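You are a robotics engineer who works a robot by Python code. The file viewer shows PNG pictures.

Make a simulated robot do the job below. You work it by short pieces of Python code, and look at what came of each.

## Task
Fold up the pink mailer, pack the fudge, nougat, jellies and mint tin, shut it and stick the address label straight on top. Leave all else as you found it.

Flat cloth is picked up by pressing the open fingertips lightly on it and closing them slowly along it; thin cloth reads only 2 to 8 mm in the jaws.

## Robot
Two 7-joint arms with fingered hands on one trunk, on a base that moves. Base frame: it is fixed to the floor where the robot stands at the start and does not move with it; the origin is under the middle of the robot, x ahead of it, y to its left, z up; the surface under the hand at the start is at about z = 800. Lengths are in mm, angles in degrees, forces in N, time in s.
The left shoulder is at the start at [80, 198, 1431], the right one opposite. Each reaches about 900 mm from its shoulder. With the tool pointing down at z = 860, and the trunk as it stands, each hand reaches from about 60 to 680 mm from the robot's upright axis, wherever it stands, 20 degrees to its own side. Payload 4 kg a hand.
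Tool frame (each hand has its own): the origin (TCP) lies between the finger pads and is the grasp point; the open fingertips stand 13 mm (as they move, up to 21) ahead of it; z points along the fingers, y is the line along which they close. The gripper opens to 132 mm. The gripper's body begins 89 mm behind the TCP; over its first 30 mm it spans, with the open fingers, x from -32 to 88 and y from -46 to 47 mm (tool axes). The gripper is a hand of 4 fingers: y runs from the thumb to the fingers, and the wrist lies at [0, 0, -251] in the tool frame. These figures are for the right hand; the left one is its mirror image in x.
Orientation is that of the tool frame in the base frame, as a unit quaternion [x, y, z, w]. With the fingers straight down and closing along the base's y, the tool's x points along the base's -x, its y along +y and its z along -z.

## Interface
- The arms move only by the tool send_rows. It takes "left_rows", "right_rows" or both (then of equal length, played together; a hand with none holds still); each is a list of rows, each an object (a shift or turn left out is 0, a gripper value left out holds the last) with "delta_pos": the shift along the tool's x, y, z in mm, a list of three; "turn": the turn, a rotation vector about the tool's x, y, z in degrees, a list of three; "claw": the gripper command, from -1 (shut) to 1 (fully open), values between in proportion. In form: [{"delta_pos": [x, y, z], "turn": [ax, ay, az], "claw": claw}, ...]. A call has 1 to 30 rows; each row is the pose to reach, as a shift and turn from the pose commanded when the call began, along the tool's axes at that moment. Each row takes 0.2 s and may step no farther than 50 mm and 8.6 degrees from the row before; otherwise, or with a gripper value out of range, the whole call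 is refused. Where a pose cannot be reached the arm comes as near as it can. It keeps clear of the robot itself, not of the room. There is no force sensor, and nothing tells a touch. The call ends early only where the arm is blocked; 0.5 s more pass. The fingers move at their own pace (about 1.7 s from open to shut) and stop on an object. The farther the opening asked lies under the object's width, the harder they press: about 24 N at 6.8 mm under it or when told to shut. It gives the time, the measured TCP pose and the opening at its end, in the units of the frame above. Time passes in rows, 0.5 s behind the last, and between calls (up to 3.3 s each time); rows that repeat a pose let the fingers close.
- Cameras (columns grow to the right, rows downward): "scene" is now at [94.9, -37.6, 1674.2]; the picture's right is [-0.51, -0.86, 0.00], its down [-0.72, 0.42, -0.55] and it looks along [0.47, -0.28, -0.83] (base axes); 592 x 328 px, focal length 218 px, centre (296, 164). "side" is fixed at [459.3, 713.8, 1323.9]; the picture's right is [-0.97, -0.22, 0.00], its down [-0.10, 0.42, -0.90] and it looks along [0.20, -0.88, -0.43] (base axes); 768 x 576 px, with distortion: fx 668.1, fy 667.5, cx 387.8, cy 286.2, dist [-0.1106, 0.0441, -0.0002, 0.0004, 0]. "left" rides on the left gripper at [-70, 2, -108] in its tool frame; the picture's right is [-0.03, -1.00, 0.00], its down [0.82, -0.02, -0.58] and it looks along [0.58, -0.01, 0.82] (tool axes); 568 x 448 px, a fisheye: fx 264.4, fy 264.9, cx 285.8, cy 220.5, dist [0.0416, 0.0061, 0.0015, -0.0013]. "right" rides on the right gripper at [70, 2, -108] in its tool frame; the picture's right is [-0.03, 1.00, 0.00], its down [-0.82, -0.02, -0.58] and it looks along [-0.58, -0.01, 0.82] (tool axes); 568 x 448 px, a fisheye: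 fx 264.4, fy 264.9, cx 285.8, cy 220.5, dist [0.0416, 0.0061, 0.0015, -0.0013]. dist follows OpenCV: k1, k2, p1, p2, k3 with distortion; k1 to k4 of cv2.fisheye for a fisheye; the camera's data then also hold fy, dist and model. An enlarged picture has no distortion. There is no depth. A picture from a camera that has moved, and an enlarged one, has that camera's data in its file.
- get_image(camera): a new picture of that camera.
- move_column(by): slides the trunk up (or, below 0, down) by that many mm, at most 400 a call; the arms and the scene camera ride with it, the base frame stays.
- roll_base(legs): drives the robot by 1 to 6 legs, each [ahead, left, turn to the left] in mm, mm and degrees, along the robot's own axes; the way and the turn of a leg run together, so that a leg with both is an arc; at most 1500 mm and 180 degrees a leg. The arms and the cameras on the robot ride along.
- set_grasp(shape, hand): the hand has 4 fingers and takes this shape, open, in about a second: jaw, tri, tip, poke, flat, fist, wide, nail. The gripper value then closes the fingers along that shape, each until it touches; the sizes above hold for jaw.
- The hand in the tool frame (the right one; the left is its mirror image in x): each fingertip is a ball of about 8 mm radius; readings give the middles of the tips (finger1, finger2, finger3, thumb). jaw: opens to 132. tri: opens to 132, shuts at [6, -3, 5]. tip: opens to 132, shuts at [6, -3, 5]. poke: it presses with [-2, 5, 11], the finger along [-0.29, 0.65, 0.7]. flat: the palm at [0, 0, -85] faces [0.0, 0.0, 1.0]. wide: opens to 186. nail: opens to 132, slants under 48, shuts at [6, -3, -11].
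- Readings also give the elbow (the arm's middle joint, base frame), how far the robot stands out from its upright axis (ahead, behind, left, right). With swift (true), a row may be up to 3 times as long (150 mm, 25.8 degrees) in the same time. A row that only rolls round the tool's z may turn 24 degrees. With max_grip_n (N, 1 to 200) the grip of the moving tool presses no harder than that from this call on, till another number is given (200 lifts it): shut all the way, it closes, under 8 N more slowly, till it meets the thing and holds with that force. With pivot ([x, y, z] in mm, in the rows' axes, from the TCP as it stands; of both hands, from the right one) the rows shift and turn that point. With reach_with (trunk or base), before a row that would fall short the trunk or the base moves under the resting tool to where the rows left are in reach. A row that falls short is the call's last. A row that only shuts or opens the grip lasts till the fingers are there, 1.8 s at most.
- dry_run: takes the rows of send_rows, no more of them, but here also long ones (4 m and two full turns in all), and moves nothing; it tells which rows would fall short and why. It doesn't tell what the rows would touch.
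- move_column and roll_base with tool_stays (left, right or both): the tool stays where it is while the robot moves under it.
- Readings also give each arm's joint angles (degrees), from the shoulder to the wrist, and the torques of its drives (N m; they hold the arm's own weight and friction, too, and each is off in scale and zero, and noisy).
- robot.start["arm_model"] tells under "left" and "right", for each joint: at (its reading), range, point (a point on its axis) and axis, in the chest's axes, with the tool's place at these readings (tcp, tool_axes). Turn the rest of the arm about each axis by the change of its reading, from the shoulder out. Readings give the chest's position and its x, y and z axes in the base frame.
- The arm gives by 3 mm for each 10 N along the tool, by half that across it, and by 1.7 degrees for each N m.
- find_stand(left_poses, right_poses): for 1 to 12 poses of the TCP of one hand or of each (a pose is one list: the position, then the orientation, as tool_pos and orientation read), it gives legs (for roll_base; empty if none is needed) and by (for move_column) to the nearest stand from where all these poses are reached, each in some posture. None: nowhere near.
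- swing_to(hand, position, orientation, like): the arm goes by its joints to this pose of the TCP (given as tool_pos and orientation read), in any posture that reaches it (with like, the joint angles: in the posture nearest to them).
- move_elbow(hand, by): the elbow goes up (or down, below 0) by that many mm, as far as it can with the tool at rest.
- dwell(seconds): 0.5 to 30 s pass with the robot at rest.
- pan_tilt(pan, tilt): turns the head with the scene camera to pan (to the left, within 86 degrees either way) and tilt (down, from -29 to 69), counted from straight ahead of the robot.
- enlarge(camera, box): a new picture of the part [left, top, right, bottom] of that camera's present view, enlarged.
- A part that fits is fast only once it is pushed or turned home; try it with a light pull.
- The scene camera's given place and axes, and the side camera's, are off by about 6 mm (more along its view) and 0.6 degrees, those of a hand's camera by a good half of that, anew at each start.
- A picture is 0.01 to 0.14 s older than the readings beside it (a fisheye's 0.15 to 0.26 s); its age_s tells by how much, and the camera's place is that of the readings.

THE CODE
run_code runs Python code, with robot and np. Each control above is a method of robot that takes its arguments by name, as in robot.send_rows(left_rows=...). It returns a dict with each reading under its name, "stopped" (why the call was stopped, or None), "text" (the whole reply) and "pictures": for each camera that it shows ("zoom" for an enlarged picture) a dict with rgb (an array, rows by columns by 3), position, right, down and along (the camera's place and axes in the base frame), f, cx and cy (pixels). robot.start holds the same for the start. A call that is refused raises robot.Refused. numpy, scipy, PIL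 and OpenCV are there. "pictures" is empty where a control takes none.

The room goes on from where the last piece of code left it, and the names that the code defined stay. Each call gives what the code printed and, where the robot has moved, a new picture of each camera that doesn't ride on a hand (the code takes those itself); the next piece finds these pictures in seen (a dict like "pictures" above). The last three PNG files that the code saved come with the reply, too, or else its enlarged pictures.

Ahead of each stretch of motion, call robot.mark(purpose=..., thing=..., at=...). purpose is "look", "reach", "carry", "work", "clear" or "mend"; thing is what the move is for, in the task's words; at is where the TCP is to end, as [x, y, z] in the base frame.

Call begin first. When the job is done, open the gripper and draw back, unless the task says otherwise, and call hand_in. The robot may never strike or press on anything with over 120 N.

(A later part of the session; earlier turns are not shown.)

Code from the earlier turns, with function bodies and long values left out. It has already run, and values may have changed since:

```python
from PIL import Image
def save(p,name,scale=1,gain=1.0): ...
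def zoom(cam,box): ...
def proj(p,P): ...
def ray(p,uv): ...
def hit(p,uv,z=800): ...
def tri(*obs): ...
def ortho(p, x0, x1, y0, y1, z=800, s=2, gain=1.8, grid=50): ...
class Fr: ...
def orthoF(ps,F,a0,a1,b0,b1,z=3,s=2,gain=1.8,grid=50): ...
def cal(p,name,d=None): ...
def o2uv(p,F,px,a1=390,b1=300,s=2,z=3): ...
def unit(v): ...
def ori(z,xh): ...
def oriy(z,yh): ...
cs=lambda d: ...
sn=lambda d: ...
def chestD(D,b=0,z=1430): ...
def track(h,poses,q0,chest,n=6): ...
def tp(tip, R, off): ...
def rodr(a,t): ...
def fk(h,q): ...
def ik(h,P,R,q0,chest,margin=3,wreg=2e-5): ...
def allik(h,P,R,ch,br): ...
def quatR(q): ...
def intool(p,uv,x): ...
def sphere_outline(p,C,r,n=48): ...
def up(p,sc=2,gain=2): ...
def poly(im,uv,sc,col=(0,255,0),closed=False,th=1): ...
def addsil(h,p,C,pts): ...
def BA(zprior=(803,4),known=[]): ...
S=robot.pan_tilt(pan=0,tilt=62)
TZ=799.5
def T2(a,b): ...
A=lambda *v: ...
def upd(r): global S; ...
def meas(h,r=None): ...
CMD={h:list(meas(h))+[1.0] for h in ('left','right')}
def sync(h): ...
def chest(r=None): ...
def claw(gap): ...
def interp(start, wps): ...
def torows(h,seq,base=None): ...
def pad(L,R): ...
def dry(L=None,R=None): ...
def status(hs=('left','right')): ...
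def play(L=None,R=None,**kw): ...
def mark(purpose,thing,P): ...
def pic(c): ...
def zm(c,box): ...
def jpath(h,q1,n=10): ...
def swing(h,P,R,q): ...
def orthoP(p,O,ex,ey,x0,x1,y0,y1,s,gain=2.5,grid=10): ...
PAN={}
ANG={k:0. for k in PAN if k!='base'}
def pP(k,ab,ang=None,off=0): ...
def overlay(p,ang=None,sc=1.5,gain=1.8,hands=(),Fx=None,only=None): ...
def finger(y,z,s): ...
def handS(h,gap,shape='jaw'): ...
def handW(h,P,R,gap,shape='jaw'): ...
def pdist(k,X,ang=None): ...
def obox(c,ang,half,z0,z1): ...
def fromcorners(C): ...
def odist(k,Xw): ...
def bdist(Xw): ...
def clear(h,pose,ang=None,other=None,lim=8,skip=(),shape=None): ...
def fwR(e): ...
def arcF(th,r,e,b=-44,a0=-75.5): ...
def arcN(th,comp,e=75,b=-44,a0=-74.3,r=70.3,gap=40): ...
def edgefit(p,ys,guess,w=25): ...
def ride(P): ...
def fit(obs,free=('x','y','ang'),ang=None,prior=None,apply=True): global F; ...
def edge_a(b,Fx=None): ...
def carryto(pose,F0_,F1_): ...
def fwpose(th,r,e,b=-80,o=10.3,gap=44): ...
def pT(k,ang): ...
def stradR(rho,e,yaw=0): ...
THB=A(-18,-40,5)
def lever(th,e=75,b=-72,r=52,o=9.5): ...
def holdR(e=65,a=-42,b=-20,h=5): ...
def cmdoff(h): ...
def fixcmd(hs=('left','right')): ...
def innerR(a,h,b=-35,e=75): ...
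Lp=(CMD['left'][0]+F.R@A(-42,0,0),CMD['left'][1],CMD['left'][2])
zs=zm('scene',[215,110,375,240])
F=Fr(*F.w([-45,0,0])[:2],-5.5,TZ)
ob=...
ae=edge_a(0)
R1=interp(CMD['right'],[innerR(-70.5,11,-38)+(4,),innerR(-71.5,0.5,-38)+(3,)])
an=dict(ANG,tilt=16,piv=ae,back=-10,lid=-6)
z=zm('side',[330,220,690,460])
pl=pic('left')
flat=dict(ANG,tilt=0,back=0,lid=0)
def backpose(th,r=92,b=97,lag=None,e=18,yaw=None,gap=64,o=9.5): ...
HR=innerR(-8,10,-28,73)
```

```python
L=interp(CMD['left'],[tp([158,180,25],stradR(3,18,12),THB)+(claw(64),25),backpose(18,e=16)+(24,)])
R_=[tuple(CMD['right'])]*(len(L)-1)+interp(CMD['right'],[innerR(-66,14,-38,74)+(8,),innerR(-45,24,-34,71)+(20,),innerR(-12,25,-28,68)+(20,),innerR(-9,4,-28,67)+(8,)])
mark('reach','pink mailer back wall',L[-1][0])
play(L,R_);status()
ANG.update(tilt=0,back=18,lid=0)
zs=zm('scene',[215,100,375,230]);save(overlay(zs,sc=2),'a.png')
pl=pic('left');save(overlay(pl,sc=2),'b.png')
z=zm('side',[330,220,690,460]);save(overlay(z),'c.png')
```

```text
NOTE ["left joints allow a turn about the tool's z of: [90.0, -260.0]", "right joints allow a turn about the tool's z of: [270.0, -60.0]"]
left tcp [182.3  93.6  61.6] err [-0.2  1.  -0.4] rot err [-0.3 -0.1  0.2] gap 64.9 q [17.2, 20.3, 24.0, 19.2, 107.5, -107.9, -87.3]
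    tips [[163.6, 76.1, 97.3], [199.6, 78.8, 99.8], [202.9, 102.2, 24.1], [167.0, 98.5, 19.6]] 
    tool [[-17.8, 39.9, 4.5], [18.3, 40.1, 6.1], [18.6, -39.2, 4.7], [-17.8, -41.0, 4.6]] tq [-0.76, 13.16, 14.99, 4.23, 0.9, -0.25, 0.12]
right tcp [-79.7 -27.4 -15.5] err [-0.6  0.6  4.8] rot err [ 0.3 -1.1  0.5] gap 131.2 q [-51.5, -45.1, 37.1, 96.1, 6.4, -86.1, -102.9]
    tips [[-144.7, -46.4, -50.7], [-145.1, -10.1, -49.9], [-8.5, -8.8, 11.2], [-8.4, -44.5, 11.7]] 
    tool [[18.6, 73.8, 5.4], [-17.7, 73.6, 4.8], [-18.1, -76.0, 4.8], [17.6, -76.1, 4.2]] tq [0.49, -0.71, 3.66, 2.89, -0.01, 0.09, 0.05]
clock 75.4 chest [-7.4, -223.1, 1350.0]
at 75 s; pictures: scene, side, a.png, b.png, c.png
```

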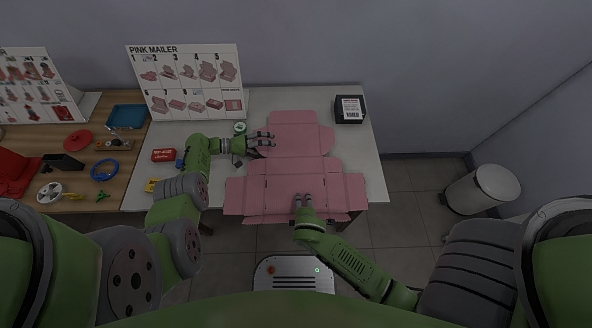

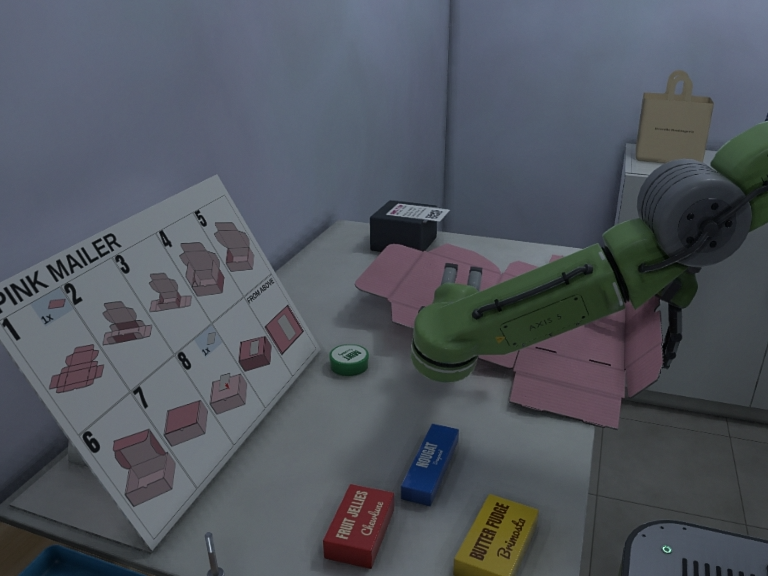

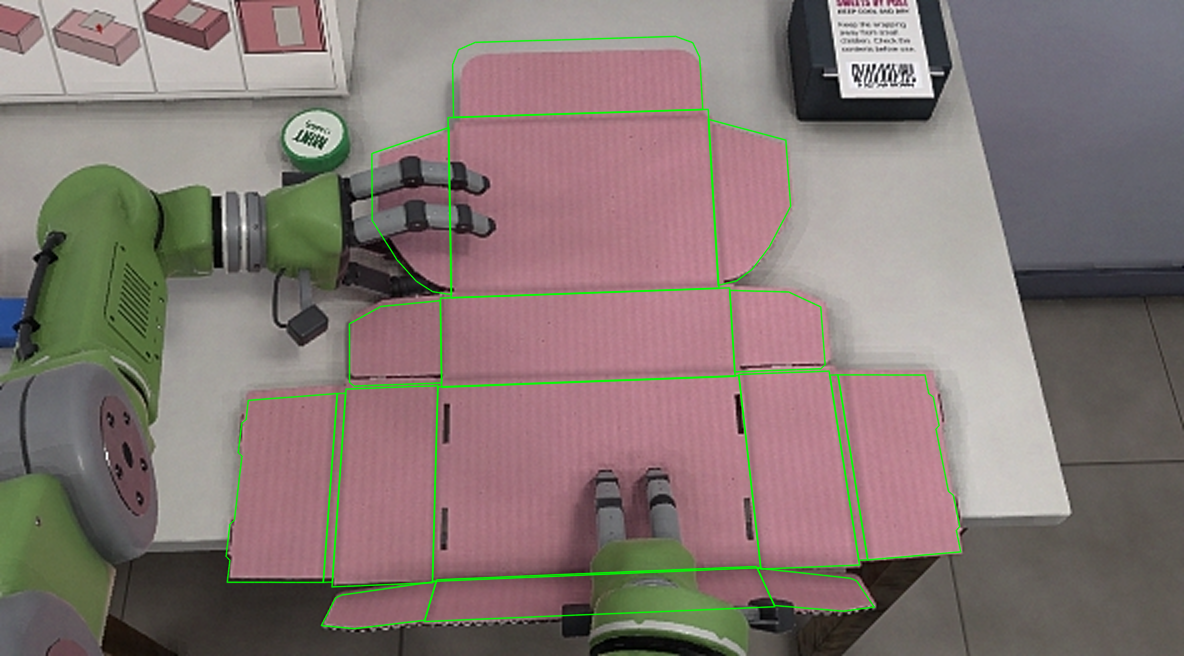

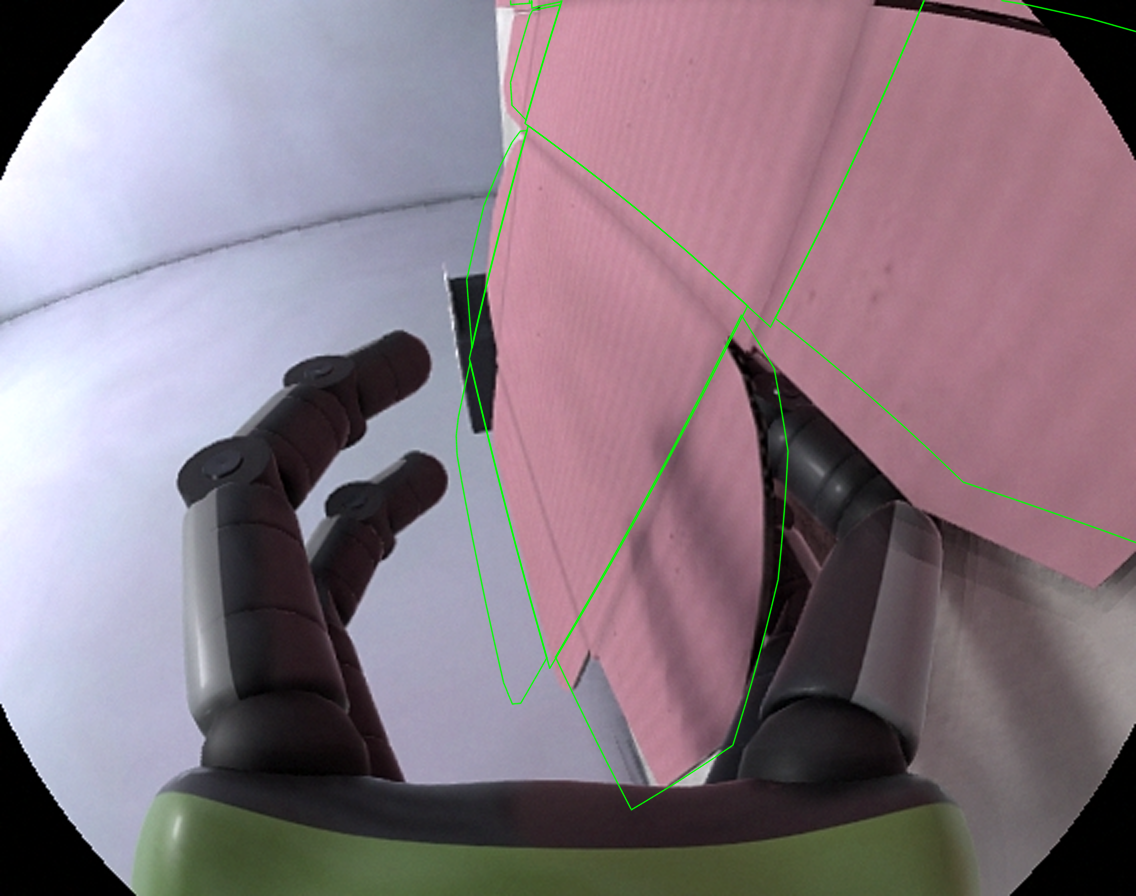

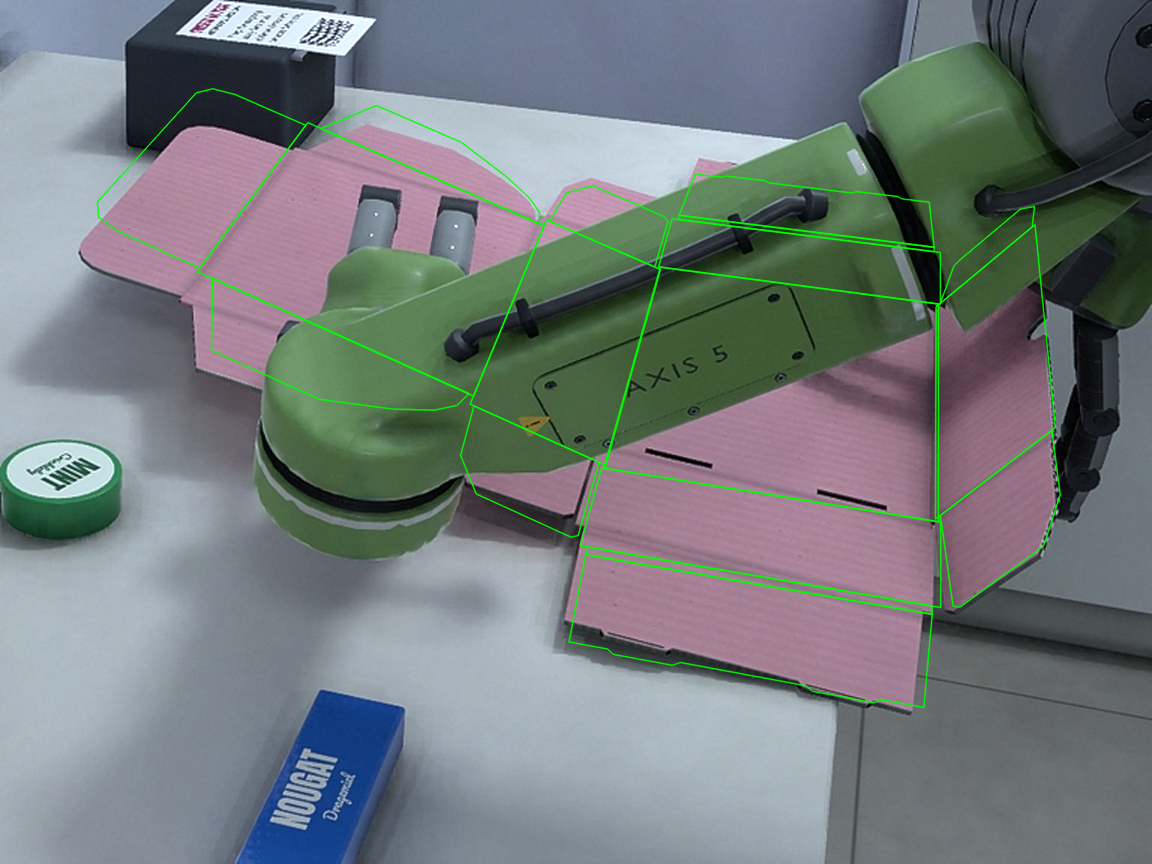

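```python
import inspect
status(['left','right'])
print(ANG); print(PAN)
```

```text
left tcp [182.3  93.6  61.6] err [-0.2  1.  -0.4] rot err [-0.3 -0.1  0.2] gap 64.9 q [17.2, 20.3, 24.0, 19.2, 107.5, -107.9, -87.3]
    tips [[163.6, 76.1, 97.3], [199.6, 78.8, 99.8], [202.9, 102.2, 24.1], [167.0, 98.5, 19.6]] 
    tool [[-17.8, 39.9, 4.5], [18.3, 40.1, 6.1], [18.6, -39.2, 4.7], [-17.8, -41.0, 4.6]] tq [-0.76, 13.16, 14.99, 4.23, 0.9, -0.25, 0.12]
right tcp [-79.7 -27.4 -15.5] err [-0.6  0.6  4.8] rot err [ 0.3 -1.1  0.5] gap 131.2 q [-51.5, -45.1, 37.1, 96.1, 6.4, -86.1, -102.9]
    tips [[-144.7, -46.4, -50.7], [-145.1, -10.1, -49.9], [-8.5, -8.8, 11.2], [-8.4, -44.5, 11.7]] 
    tool [[18.6, 73.8, 5.4], [-17.7, 73.6, 4.8], [-18.1, -76.0, 4.8], [17.6, -76.1, 4.2]] tq [0.49, -0.71, 3.66, 2.89, -0.01, 0.09, 0.05]
clock 75.4 chest [-7.4, -223.1, 1350.0]
{'front': np.float64(52.96277679510494), 'back': 18, 'lid': 0, 'tuck': 0.0, 'efL': np.float64(-6.183417969263852), 'ebL': 0.0, 'outL': 0.0, 'rimL': 0.0, 'inL': 0.0, 'flL': 0.0, 'efR': -9.0, 'ebR': 0.0, 'outR': 0.0, 'rimR': 0.0, 'inR': 0.0, 'flR': 0.0, 'tilt': 0, 'piv': np.float64(-40.65505360532288)}
{'base': (None, None, None, [(-76.5, -118), (76.5, -118), (76.5, 118), (-76.5, 118)]), 'front': ('base', (-76.5, 0), (-1, 0), [(-76.5, -115), (-147, -115), (-147, 115), (-76.5, 115)]), 'back': ('base', (76.5, 0), (1, 0), [(76.5, -115), (147.5, -115), (147.5, 115), (76.5, 115)]), 'lid': ('back', (147.5, 0), (1, 0), [(147.5, -106.5), (297.5, -106.5), (297.5, 106.5), (147.5, 106.5)]), 'tuck': ('lid', (297.5, 0), (1, 0), [(297.5, -102), (343, -102), (356, -97), (362, -83), (362, 83), (356, 97), (343, 102), (297.5, 102)]), 'efL': ('front', (0, 115), (0, 1), [(-79.5, 115), (-79.5, 183), (-83, 186.7), (-129, 186.7), (-142, 162), (-145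, 115)]), 'ebL': ('back', (0, 115), (0, 1), [(80, 115), (80, 183), (83, 186.7), (129.5, 186.7), (142.5, 162), (145.5, 115)]), 'outL': ('base', (0, 118), (0, 1), [(-77.5, 118), (-77.5, 189.5), (77.5, 189.5), (77.5, 118)]), 'rimL': ('outL', (0, 189.5), (0, 1), [(-74, 189.5), (-74, 196), (74, 196), (74, 189.5)]), 'inL': ('rimL', (0, 196), (0, 1), [(-74, 196), (-71, 264.5), (-55, 264.5), (-52, 267.5), (-28, 267.5), (-25, 264.5), (25, 264.5), (28, 267.5), (52, 267.5), (55, 264.5), (71, 264.5), (74, 196)]), 'flL': ('lid', (0, 106), (0, 1), [(150, 106), (153, 121), (162, 134), (180, 149), (213, 168.5), (269, 168.5), (289, 106)]), 'efR': ('front', (0, -115), (0, -1), [(-79.5, -115), (-79.5, -183), (-83, -186.7), (-129, -186.7), (-142, -162), (-145, -115)]), 'ebR': ('back', (0, -115), (0, -1), [(80, -115), (80, -183), (83, -186.7), (129.5, -186.7), (142.5, -162), (145.5, -115)]), 'outR': ('base', (0, -118), (0, -1), [(-77.5, -118), (-77.5, -189.5), (77.5, -189.5), (77.5, -118)]), 'rimR': ('outR', (0, -189.5), (0, -1), [(-74, -189.5), (-74, -196), (74, -196), (74, -189.5)]), 'inR': ('rimR', (0, -196), (0, -1), [(-74, -196), (-71, -264.5), (-55, -264.5), (-52, -267.5), (-28, -267.5), (-25, -264.5), (25, -264.5), (28, -267.5), (52, -267.5), (55, -264.5), (71, -264.5), (74, -196)]), 'flR': ('lid', (0, -106), (0, -1), [(150, -106), (153, -121), (162, -134), (180, -149), (213, -168.5), (269, -168.5), (289, -106)])}
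at 75 s; pictures: none, as the robot has not moved
```

```python
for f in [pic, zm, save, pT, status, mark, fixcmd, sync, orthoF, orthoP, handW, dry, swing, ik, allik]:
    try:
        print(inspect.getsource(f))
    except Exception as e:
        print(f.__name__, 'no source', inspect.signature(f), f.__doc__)
ps=pic('scene');pd=pic('side');pr=pic('right');pl=pic('left')
overlay(ps,sc=2).save('o1.png');overlay(pd,sc=1.5).save('o2.png');overlay(pr,sc=1.6).save('o3.png')
```

```text
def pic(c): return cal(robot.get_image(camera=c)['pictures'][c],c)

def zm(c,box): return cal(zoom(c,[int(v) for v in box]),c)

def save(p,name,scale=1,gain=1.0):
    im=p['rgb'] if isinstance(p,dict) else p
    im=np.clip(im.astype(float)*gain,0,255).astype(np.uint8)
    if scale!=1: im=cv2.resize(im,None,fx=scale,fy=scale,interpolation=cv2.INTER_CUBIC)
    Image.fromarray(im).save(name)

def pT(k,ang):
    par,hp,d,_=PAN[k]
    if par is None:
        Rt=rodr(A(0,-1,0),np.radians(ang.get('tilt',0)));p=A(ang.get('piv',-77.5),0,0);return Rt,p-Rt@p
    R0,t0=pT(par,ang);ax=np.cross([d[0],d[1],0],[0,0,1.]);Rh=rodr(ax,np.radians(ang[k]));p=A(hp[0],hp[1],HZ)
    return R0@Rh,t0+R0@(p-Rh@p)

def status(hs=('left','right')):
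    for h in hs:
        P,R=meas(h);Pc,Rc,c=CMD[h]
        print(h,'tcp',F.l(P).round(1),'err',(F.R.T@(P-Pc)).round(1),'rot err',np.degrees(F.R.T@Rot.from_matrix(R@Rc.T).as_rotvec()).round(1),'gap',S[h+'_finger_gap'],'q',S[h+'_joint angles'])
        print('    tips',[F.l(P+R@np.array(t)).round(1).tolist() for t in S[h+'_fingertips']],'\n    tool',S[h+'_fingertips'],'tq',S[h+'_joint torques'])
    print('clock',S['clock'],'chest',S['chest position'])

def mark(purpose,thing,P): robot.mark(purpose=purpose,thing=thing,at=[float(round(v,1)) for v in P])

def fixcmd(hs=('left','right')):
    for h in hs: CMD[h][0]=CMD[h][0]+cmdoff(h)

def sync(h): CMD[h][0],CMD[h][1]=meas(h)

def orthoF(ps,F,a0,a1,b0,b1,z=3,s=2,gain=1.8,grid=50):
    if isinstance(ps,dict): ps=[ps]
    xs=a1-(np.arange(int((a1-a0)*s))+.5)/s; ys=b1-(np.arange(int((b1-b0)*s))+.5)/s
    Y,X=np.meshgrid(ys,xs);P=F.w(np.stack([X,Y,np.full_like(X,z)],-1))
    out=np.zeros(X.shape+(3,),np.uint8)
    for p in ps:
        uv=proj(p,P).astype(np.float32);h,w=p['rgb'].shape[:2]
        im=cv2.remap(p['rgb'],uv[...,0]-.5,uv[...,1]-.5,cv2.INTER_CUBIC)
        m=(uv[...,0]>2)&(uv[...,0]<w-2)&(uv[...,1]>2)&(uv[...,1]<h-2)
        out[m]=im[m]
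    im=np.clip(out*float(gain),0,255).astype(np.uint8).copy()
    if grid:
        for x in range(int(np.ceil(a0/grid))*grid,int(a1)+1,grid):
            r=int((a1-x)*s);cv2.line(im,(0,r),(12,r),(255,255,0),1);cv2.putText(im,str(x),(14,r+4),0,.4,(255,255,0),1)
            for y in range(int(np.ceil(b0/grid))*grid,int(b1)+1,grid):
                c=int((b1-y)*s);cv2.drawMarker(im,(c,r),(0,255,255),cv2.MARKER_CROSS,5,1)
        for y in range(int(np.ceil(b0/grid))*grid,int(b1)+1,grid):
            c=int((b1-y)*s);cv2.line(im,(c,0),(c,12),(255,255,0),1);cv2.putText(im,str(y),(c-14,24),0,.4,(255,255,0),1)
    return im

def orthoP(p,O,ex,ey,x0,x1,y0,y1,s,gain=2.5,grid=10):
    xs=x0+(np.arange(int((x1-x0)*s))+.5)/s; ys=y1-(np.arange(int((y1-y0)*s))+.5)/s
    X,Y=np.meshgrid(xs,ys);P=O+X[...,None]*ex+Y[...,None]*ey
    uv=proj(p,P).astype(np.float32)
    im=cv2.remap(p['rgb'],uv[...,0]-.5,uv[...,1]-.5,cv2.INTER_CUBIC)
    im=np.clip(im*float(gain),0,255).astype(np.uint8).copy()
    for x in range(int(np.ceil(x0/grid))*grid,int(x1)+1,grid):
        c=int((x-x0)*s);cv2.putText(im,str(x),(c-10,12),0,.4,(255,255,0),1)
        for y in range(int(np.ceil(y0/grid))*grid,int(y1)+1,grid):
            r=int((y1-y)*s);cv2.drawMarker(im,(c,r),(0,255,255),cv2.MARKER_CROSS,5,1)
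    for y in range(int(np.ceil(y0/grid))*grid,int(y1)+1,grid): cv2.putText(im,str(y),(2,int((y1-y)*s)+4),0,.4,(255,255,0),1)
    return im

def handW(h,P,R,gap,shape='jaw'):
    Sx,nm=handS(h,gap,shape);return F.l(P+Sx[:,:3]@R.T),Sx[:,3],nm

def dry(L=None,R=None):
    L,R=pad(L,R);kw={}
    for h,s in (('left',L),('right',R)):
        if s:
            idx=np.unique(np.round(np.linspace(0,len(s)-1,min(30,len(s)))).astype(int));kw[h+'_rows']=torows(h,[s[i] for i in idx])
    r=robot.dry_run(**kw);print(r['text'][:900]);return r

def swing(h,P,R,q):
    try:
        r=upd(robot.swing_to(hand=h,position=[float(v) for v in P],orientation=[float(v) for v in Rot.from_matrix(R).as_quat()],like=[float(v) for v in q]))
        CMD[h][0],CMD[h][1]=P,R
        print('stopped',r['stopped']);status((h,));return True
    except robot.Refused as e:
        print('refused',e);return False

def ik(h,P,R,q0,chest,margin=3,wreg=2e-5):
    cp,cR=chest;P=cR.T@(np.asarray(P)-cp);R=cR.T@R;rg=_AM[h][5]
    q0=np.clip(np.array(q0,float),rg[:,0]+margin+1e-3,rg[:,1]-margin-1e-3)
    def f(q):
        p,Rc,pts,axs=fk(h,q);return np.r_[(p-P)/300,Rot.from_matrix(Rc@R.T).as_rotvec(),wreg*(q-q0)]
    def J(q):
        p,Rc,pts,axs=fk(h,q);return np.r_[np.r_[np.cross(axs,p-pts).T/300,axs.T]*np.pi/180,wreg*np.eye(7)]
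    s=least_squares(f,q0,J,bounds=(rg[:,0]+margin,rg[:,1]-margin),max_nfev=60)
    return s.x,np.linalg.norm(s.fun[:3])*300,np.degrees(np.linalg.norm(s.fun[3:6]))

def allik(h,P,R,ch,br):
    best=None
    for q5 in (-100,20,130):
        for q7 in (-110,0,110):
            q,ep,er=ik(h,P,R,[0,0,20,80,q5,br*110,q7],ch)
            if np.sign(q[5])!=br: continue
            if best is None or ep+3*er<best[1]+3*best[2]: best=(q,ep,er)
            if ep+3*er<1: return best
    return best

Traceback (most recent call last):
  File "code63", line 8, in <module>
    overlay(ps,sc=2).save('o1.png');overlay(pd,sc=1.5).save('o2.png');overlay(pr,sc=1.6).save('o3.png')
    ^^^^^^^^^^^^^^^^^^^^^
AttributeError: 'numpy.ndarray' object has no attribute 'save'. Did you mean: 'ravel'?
at 75 s; pictures: none, as the robot has not moved
```

```python
def sv(im,name): Image.fromarray(np.asarray(im)).save(name)
sv(overlay(ps,sc=2),'o1.png');sv(overlay(pd,sc=1.5),'o2.png');sv(overlay(pr,sc=1.6),'o3.png')
```

```text
at 75 s; pictures: o1.png, o2.png, o3.png
```

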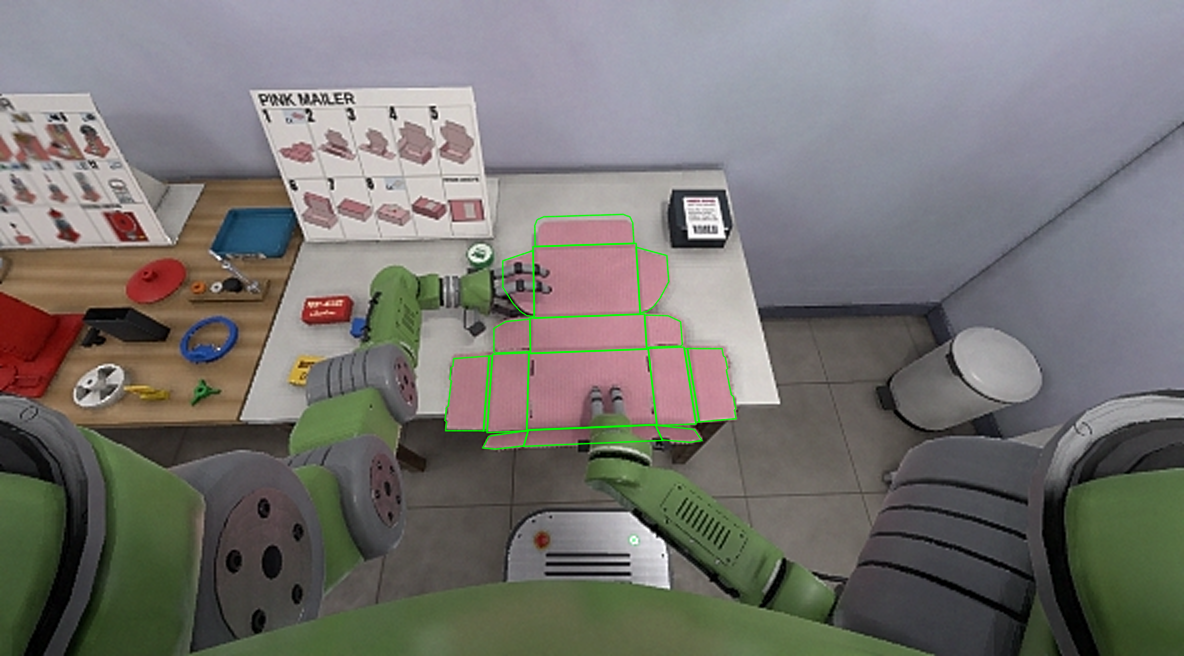

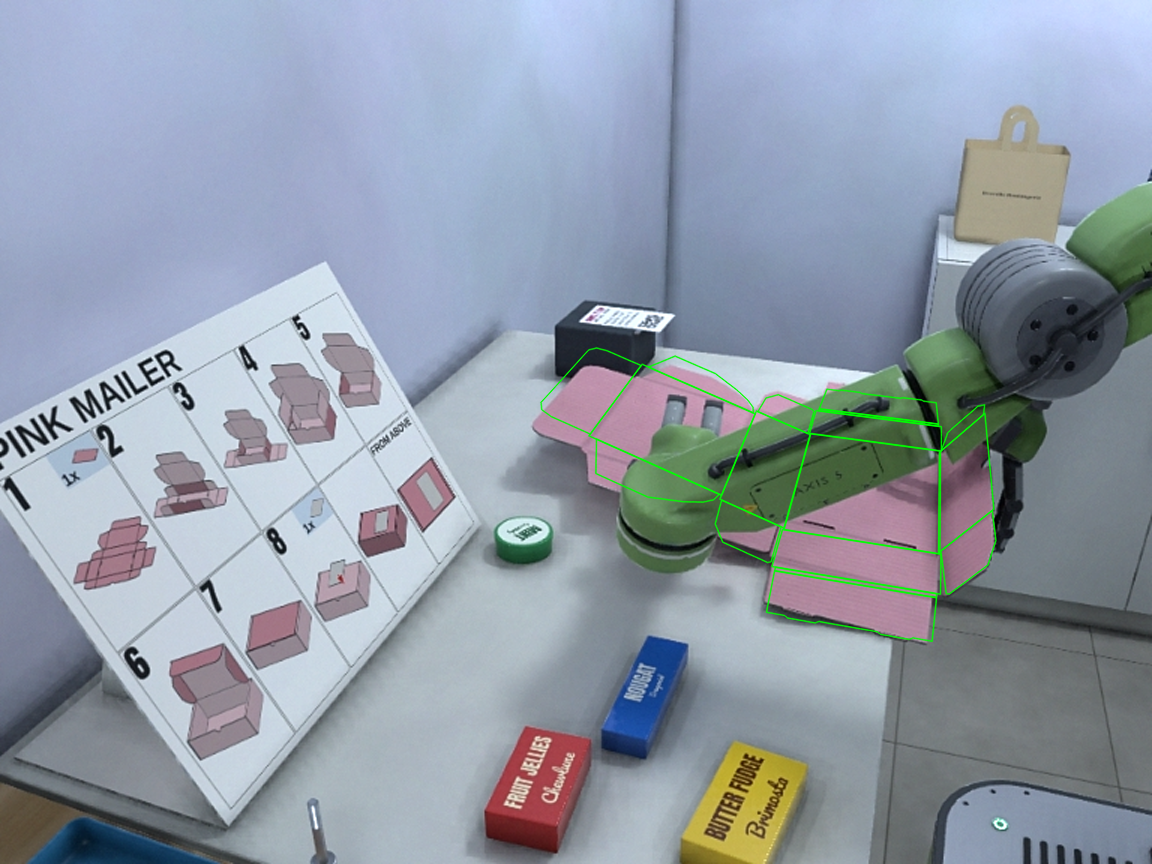

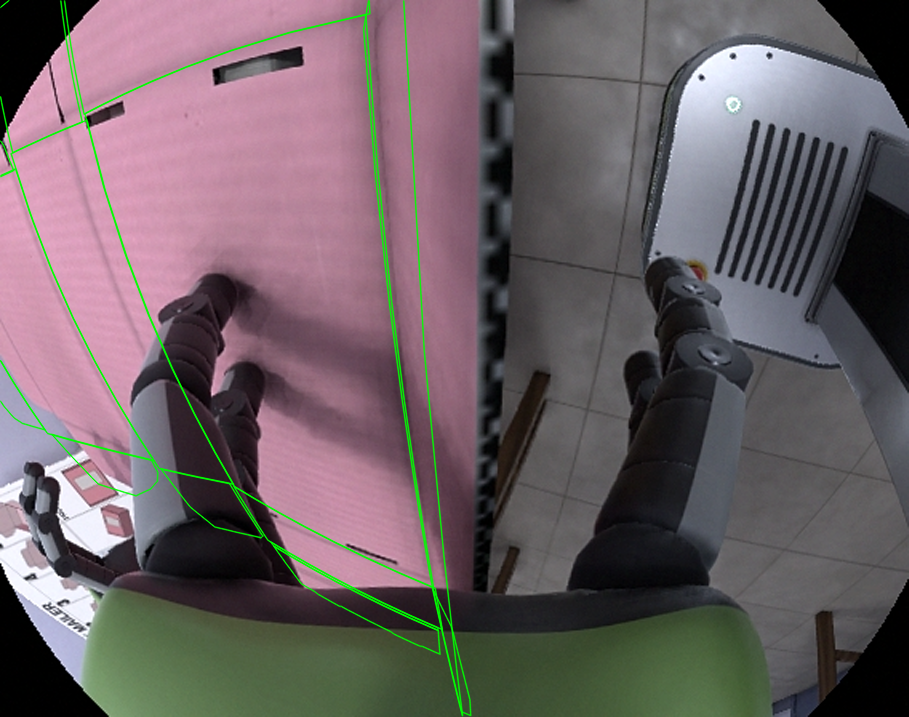

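```python
hold=innerR(-9,-1.5,-28,67)
ths=[24,32,42,54,66,78,90,102,114,124,132,139]
L=interp(CMD['left'],[tuple(CMD['left'])+(40,2)]+[backpose(t)+(40,) for t in ths])
Rr=interp(CMD['right'],[hold+(40,2)])
print(len(L));dry(L,Rr)
mark('work','back wall of the pink mailer',L[-1][0])
ok=play(L,Rr)
p1=pic('scene');p2=pic('side');p3=pic('right');status()
if ok:
    L=interp(CMD['left'],[backpose(t)+(48,) for t in (120,100,80,62)])
    play(L,None)
status()
ps=pic('scene');pd=pic('side');pr=pic('right');pl=pic('left')
a=dict(ANG,back=139)
sv(np.vstack([overlay(p1,a,sc=1.9),overlay(ps,dict(ANG,back=70),sc=1.9)]),'o1.png');sv(overlay(p2,a,sc=1.5),'o2.png');sv(overlay(pd,dict(ANG,back=70),sc=1.5),'o3.png')
```

```text
20
every row is in reach
left fingertips at the last pose, as now bent (base frame): [[316.0, -170.0, 852.0], [307.0, -181.0, 885.0], [385.0, -193.0, 902.0], [394.0, -183.0, 868.0]]
right fingertips at the last pose, as now bent (base frame): [[223.0, -312.0, 740.0], [226.0, -276.0, 740.0], [363.0, -287.0, 800.0], [360.0, -323.0, 800.0]]
NOTE ["left joints allow a turn about the tool's z of: [20.0, -360.0]", "right joints allow a turn about the tool's z of: [270.0, -60.0]"]
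left tcp [-30.6  97.7  79.1] err [-0.9 -1.3 -0. ] rot err [-0.4 -0.6 -0.2] gap 64.0 q [27.1, -26.9, 40.4, 66.2, 122.1, -141.6, -156.1]
    tips [[-65.4, 101.4, 52.6], [-73.8, 89.3, 85.6], [3.4, 85.1, 103.4], [13.7, 96.3, 68.9]] 
    tool [[-17.8, 39.9, 4.5], [18.3, 40.1, 6.1], [18.6, -39.2, 4.7], [-19.0, -41.0, 4.4]] tq [-0.24, 3.67, 10.69, 4.09, 0.18, -0.17, 0.17]
right tcp [-79.8 -26.3 -16.9] err [-0.7  1.7  8.9] rot err [ 0.2 -2.4  0.4] gap 131.4 q [-52.8, -44.7, 36.4, 95.6, 4.4, -84.8, -101.6]
    tips [[-144.0, -45.3, -53.5], [-144.3, -9.0, -52.8], [-10.6, -8.0, 9.7], [-11.7, -43.9, 9.9]] 
    tool [[18.6, 73.8, 5.4], [-17.7, 73.6, 4.8], [-17.9, -74.0, 5.8], [18.0, -72.9, 4.9]] tq [0.37, -4.08, 1.21, 0.94, 1.43, -0.16, 0.02]
clock 79.9 chest [-9.6, -222.9, 1349.3]
NOTE ["left joints allow a turn about the tool's z of: [70.0, -290.0]"]
left tcp [113.4  88.  119.6] err [-0.3 -0.3  0.5] rot err [-0.1  0.  -0.4] gap 64.0 q [17.9, -5.9, 44.1, 43.9, 113.5, -124.1, -102.3]
    tips [[73.4, 76.9, 133.8], [99.6, 68.7, 157.3], [153.9, 90.0, 103.5], [126.9, 96.6, 78.6]] 
    tool [[-17.8, 39.9, 4.5], [18.3, 40.1, 6.1], [18.6, -39.2, 4.7], [-18.8, -39.5, 5.0]] tq [0.21, 9.29, 15.54, 5.13, 0.74, 0.5, -0.04]
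right tcp [-79.6 -26.3 -17.2] err [-0.5  1.7  8.6] rot err [ 0.2 -2.4  0.4] gap 131.5 q [-52.9, -44.8, 36.4, 95.7, 4.3, -84.7, -101.5]
    tips [[-143.8, -45.2, -53.8], [-144.1, -8.9, -53.1], [-11.4, -8.2, 9.8], [-9.9, -44.6, 9.7]] 
    tool [[18.6, 73.8, 5.4], [-17.7, 73.6, 4.8], [-17.7, -73.2, 5.0], [18.7, -74.4, 5.5]] tq [0.67, -2.9, 1.53, 0.76, 1.27, -0.09, 0.02]
clock 82.4 chest [-8.8, -222.1, 1349.7]
at 82 s; pictures: scene, side, o1.png, o2.png, o3.png
```

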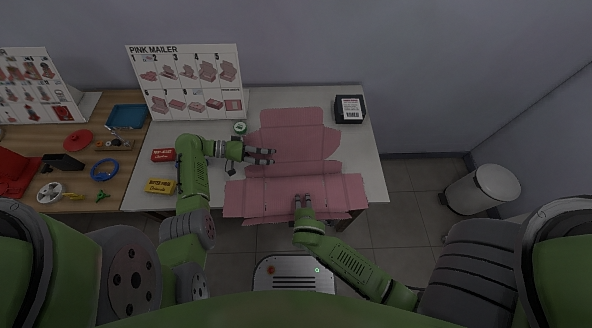

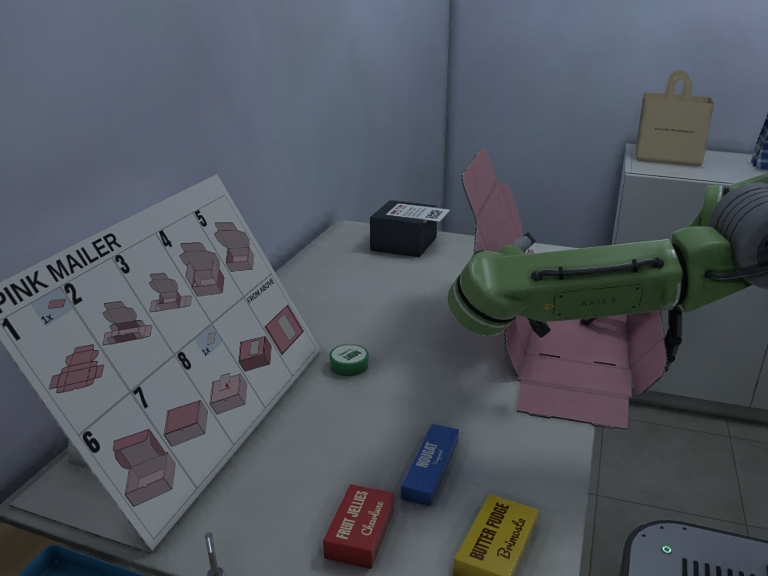

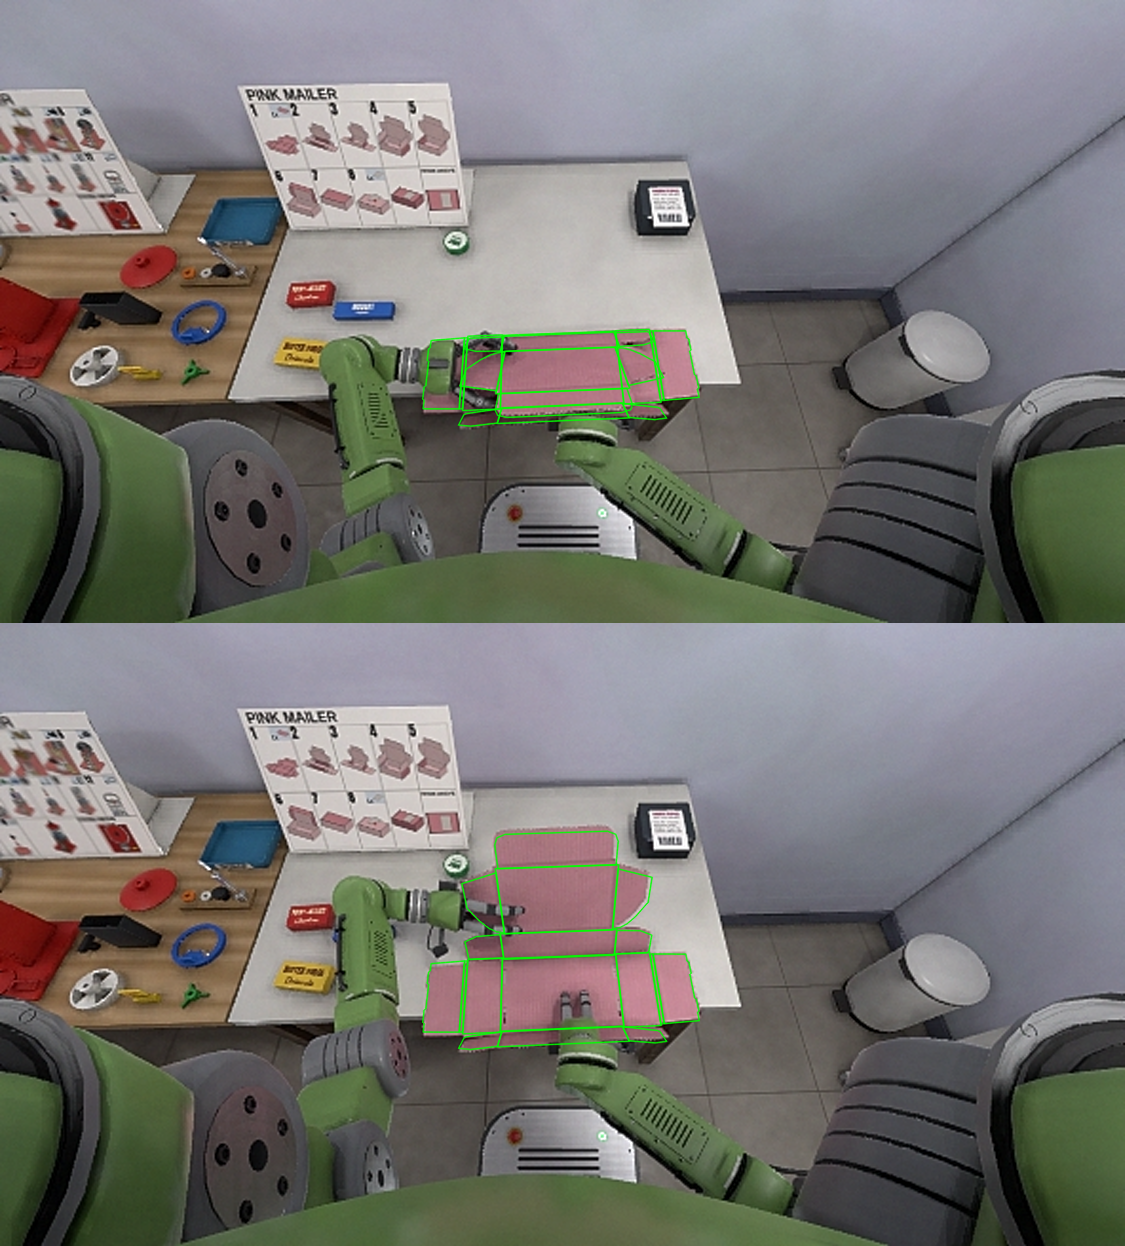

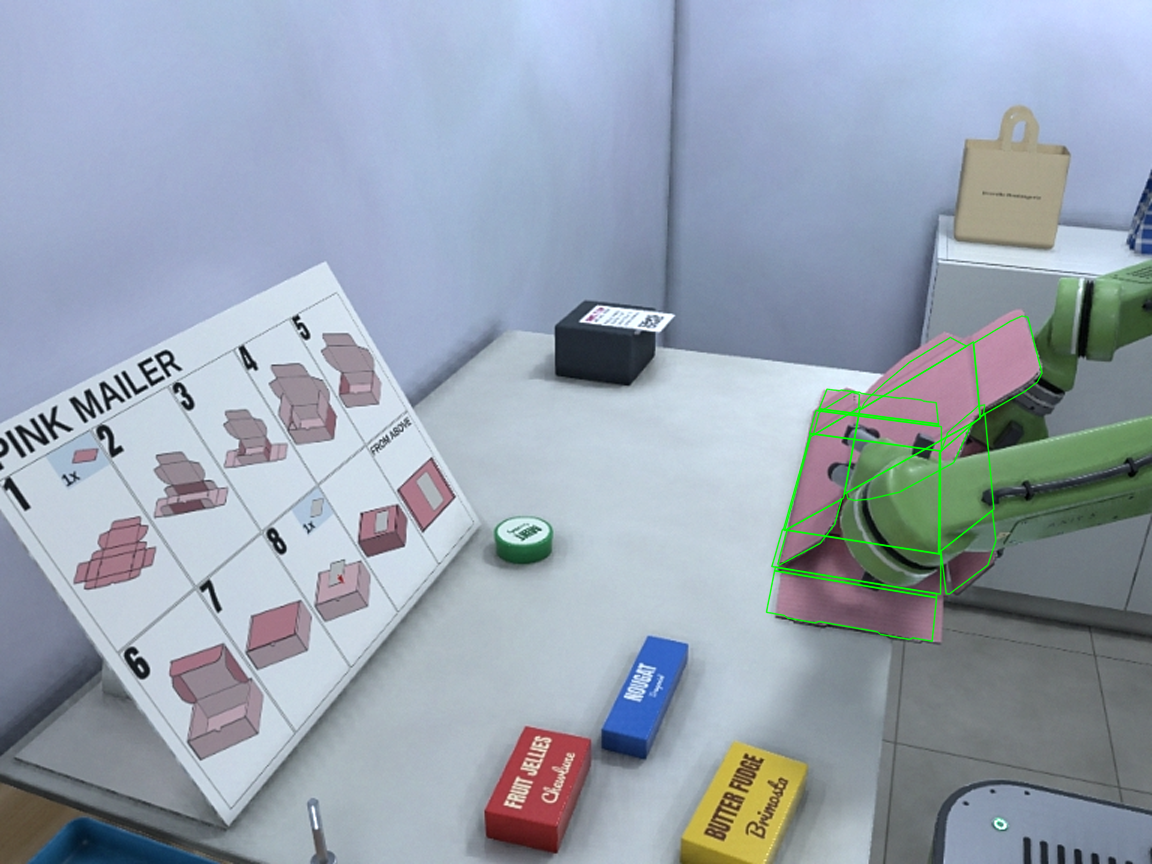

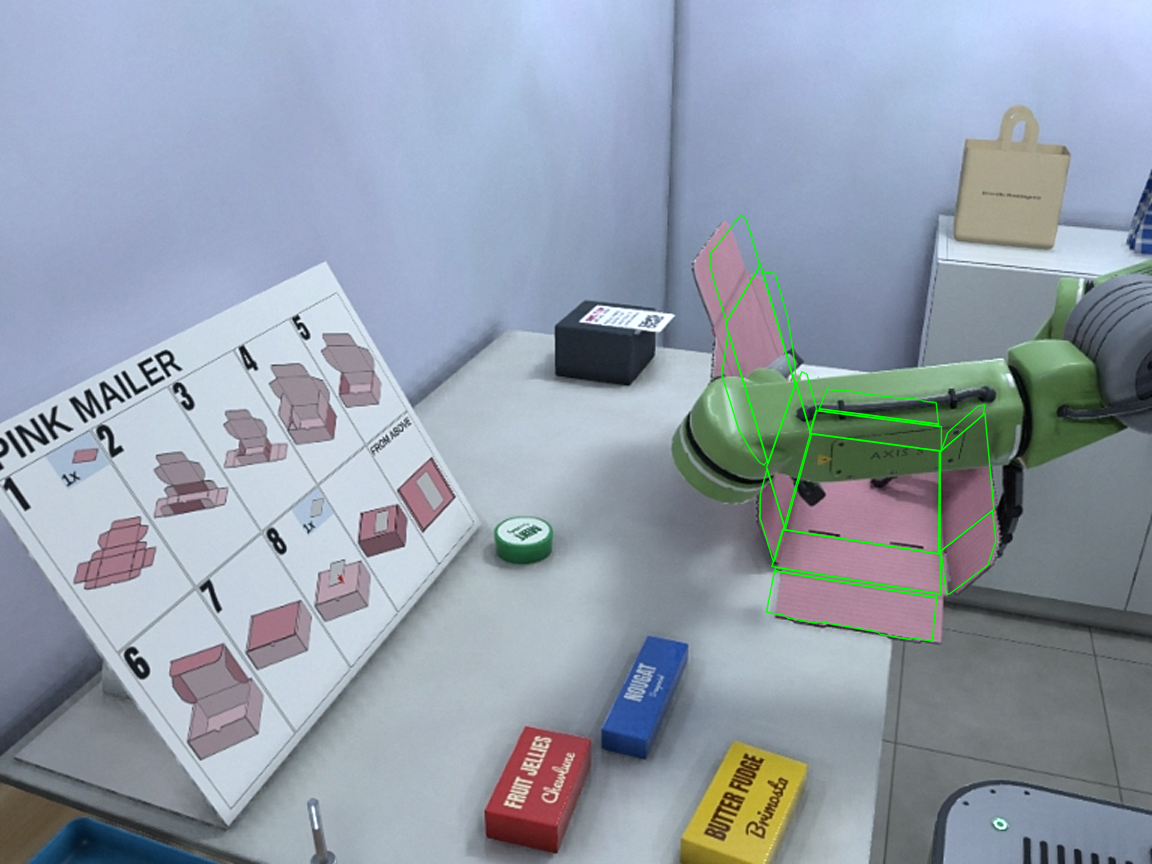

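```python
z1=zm('scene',[205,95,385,235]);z2=zm('side',[440,130,700,440])
a=dict(ANG,back=65)
print(z1['rgb'].shape,z2['rgb'].shape)
sv(overlay(z1,a,sc=1.3),'o1.png');sv(overlay(z2,a,sc=1.3),'o2.png');sv(overlay(pl,a,sc=1.8),'o3.png')
```

```text
(328, 592, 3) (576, 768, 3)
at 82 s; pictures: o1.png, o2.png, o3.png
```

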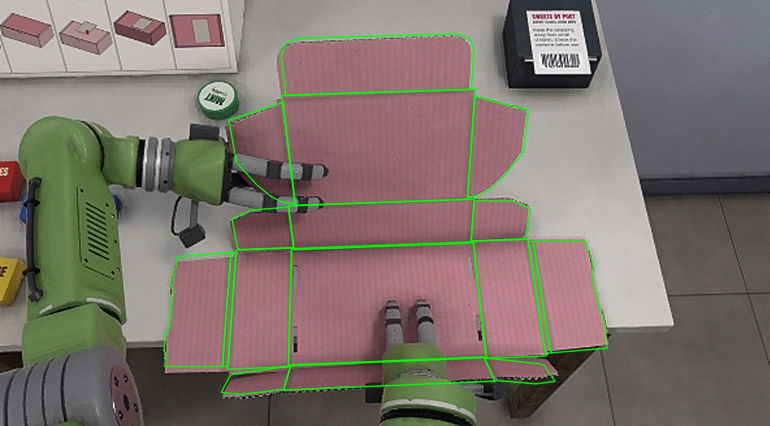

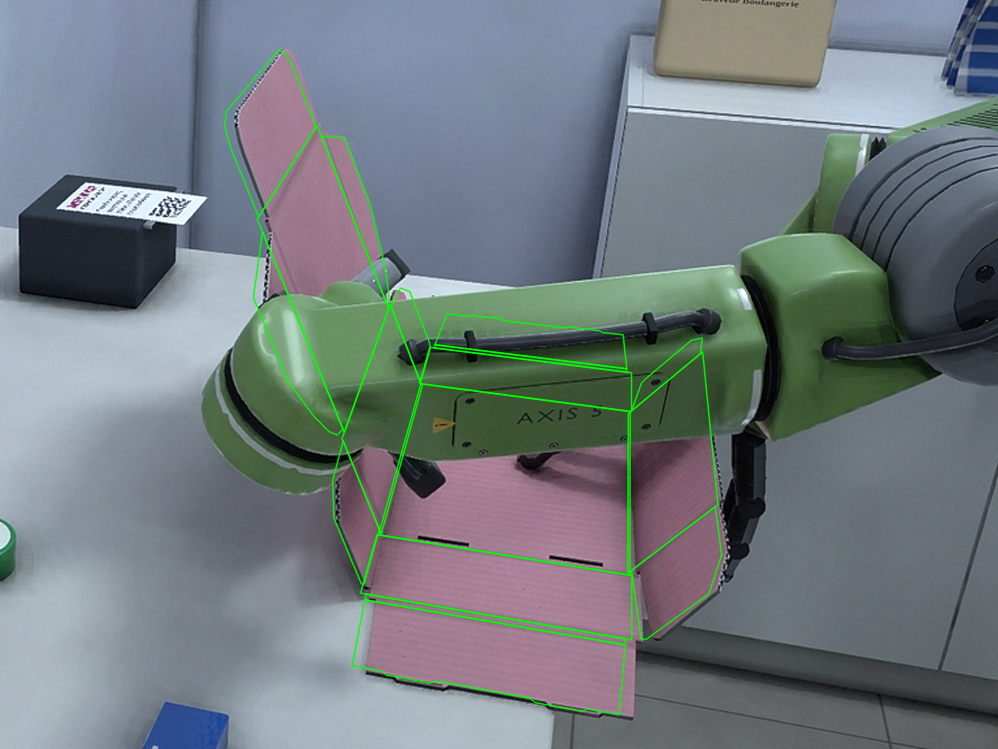

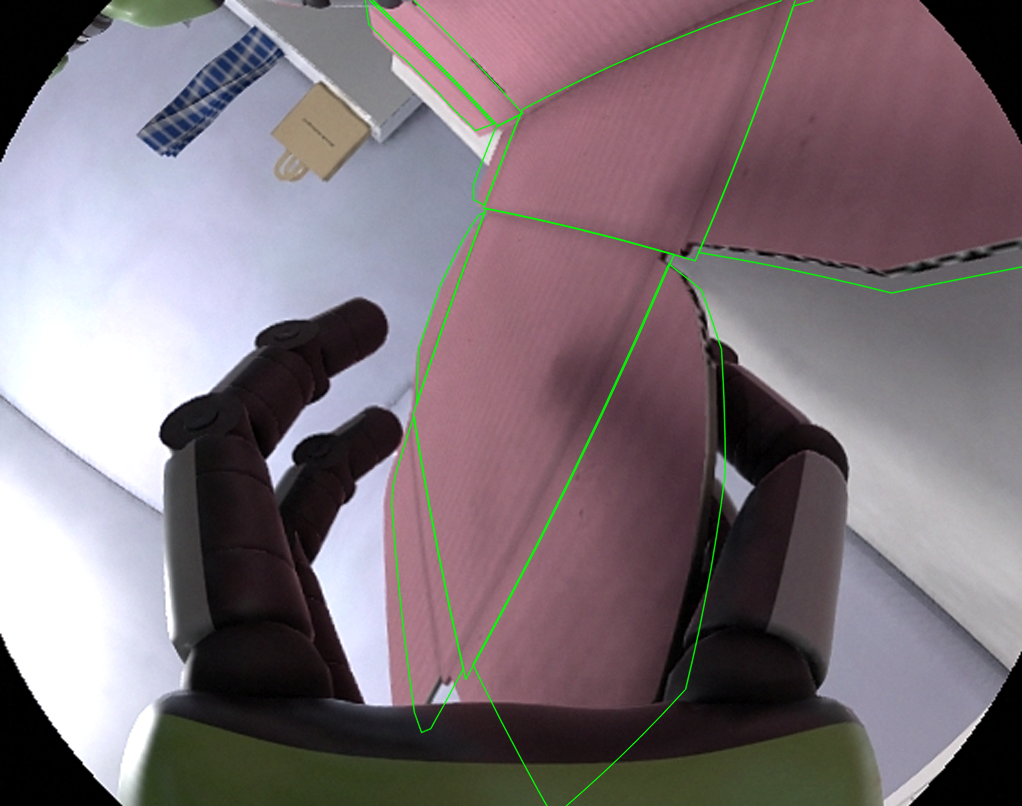

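```python
ANG['back']=65
k=1.3
obs=[(z2,A(367,671)/k,'inL',(71,264.5)),(z2,A(633,714)/k,'inL',(-71,264.5)),
 (z1,A(585,240)/k,'inR',(71,-264.5)),(z1,A(607,348)/k,'inR',(-71,-264.5)),(z1,A(165,372)/k,'inL',(-71,264.5)),(z1,A(177,260)/k,'inL',(71,264.5)),
 (pl,A(692,243)/1.8,'back',(146.5,115)),(pl,A(885,269)/1.8,'ebL',(142.5,162)),
 (z2,A(346,138)/k,'flR',(269,-168.5)),(z1,A(528,111)/k,'flR',(269,-168.5)),(z1,A(226,125)/k,'flL',(269,168.5)),(z1,A(474,91)/k,'lid',(297.5,-104)),(z1,A(280,99)/k,'lid',(297.5,104))]
fit(obs,free=('x','y','ang','back','lid','ebL'))
sv(overlay(z1,sc=1.6),'o1.png');sv(overlay(z2,sc=1.3),'o2.png');sv(overlay(pl,sc=1.8),'o3.png')
print(edge_a(0),edge_a(200),edge_a(-200));status()
```

```text
{'x': 368.7, 'y': -278.8, 'ang': -4.3, 'back': 64.6, 'lid': 1.4, 'ebL': 1.4} resid mm [2.3 1.1 0.9 1.9 0.3 2.2 0.1 0.6 0.4 1.  0.8 2.5 2.1]
-38.156346427855865 -33.17444274905207 -43.13825010665966
left tcp [117.4  86.7 119.6] err [-0.3 -0.3  0.5] rot err [-0.1  0.  -0.4] gap 64.0 q [17.9, -5.9, 44.1, 43.9, 113.5, -124.1, -102.3]
    tips [[77.2, 76.2, 133.8], [103.3, 67.7, 157.3], [157.9, 88.1, 103.5], [131.0, 95.1, 78.6]] 
    tool [[-17.8, 39.9, 4.5], [18.3, 40.1, 6.1], [18.6, -39.2, 4.7], [-18.8, -39.5, 5.0]] tq [0.21, 9.29, 15.54, 5.13, 0.74, 0.5, -0.04]
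right tcp [-77.3 -24.7 -17.2] err [-0.5  1.7  8.6] rot err [ 0.1 -2.4  0.4] gap 131.5 q [-52.9, -44.8, 36.4, 95.7, 4.3, -84.7, -101.5]
    tips [[-141.7, -42.7, -53.8], [-141.5, -6.4, -53.1], [-8.9, -7.7, 9.8], [-7.9, -44.1, 9.7]] 
    tool [[18.6, 73.8, 5.4], [-17.7, 73.6, 4.8], [-17.7, -73.2, 5.0], [18.7, -74.4, 5.5]] tq [0.67, -2.9, 1.53, 0.76, 1.27, -0.09, 0.02]
clock 82.4 chest [-8.8, -222.1, 1349.7]
at 82 s; pictures: o1.png, o2.png, o3.png
```

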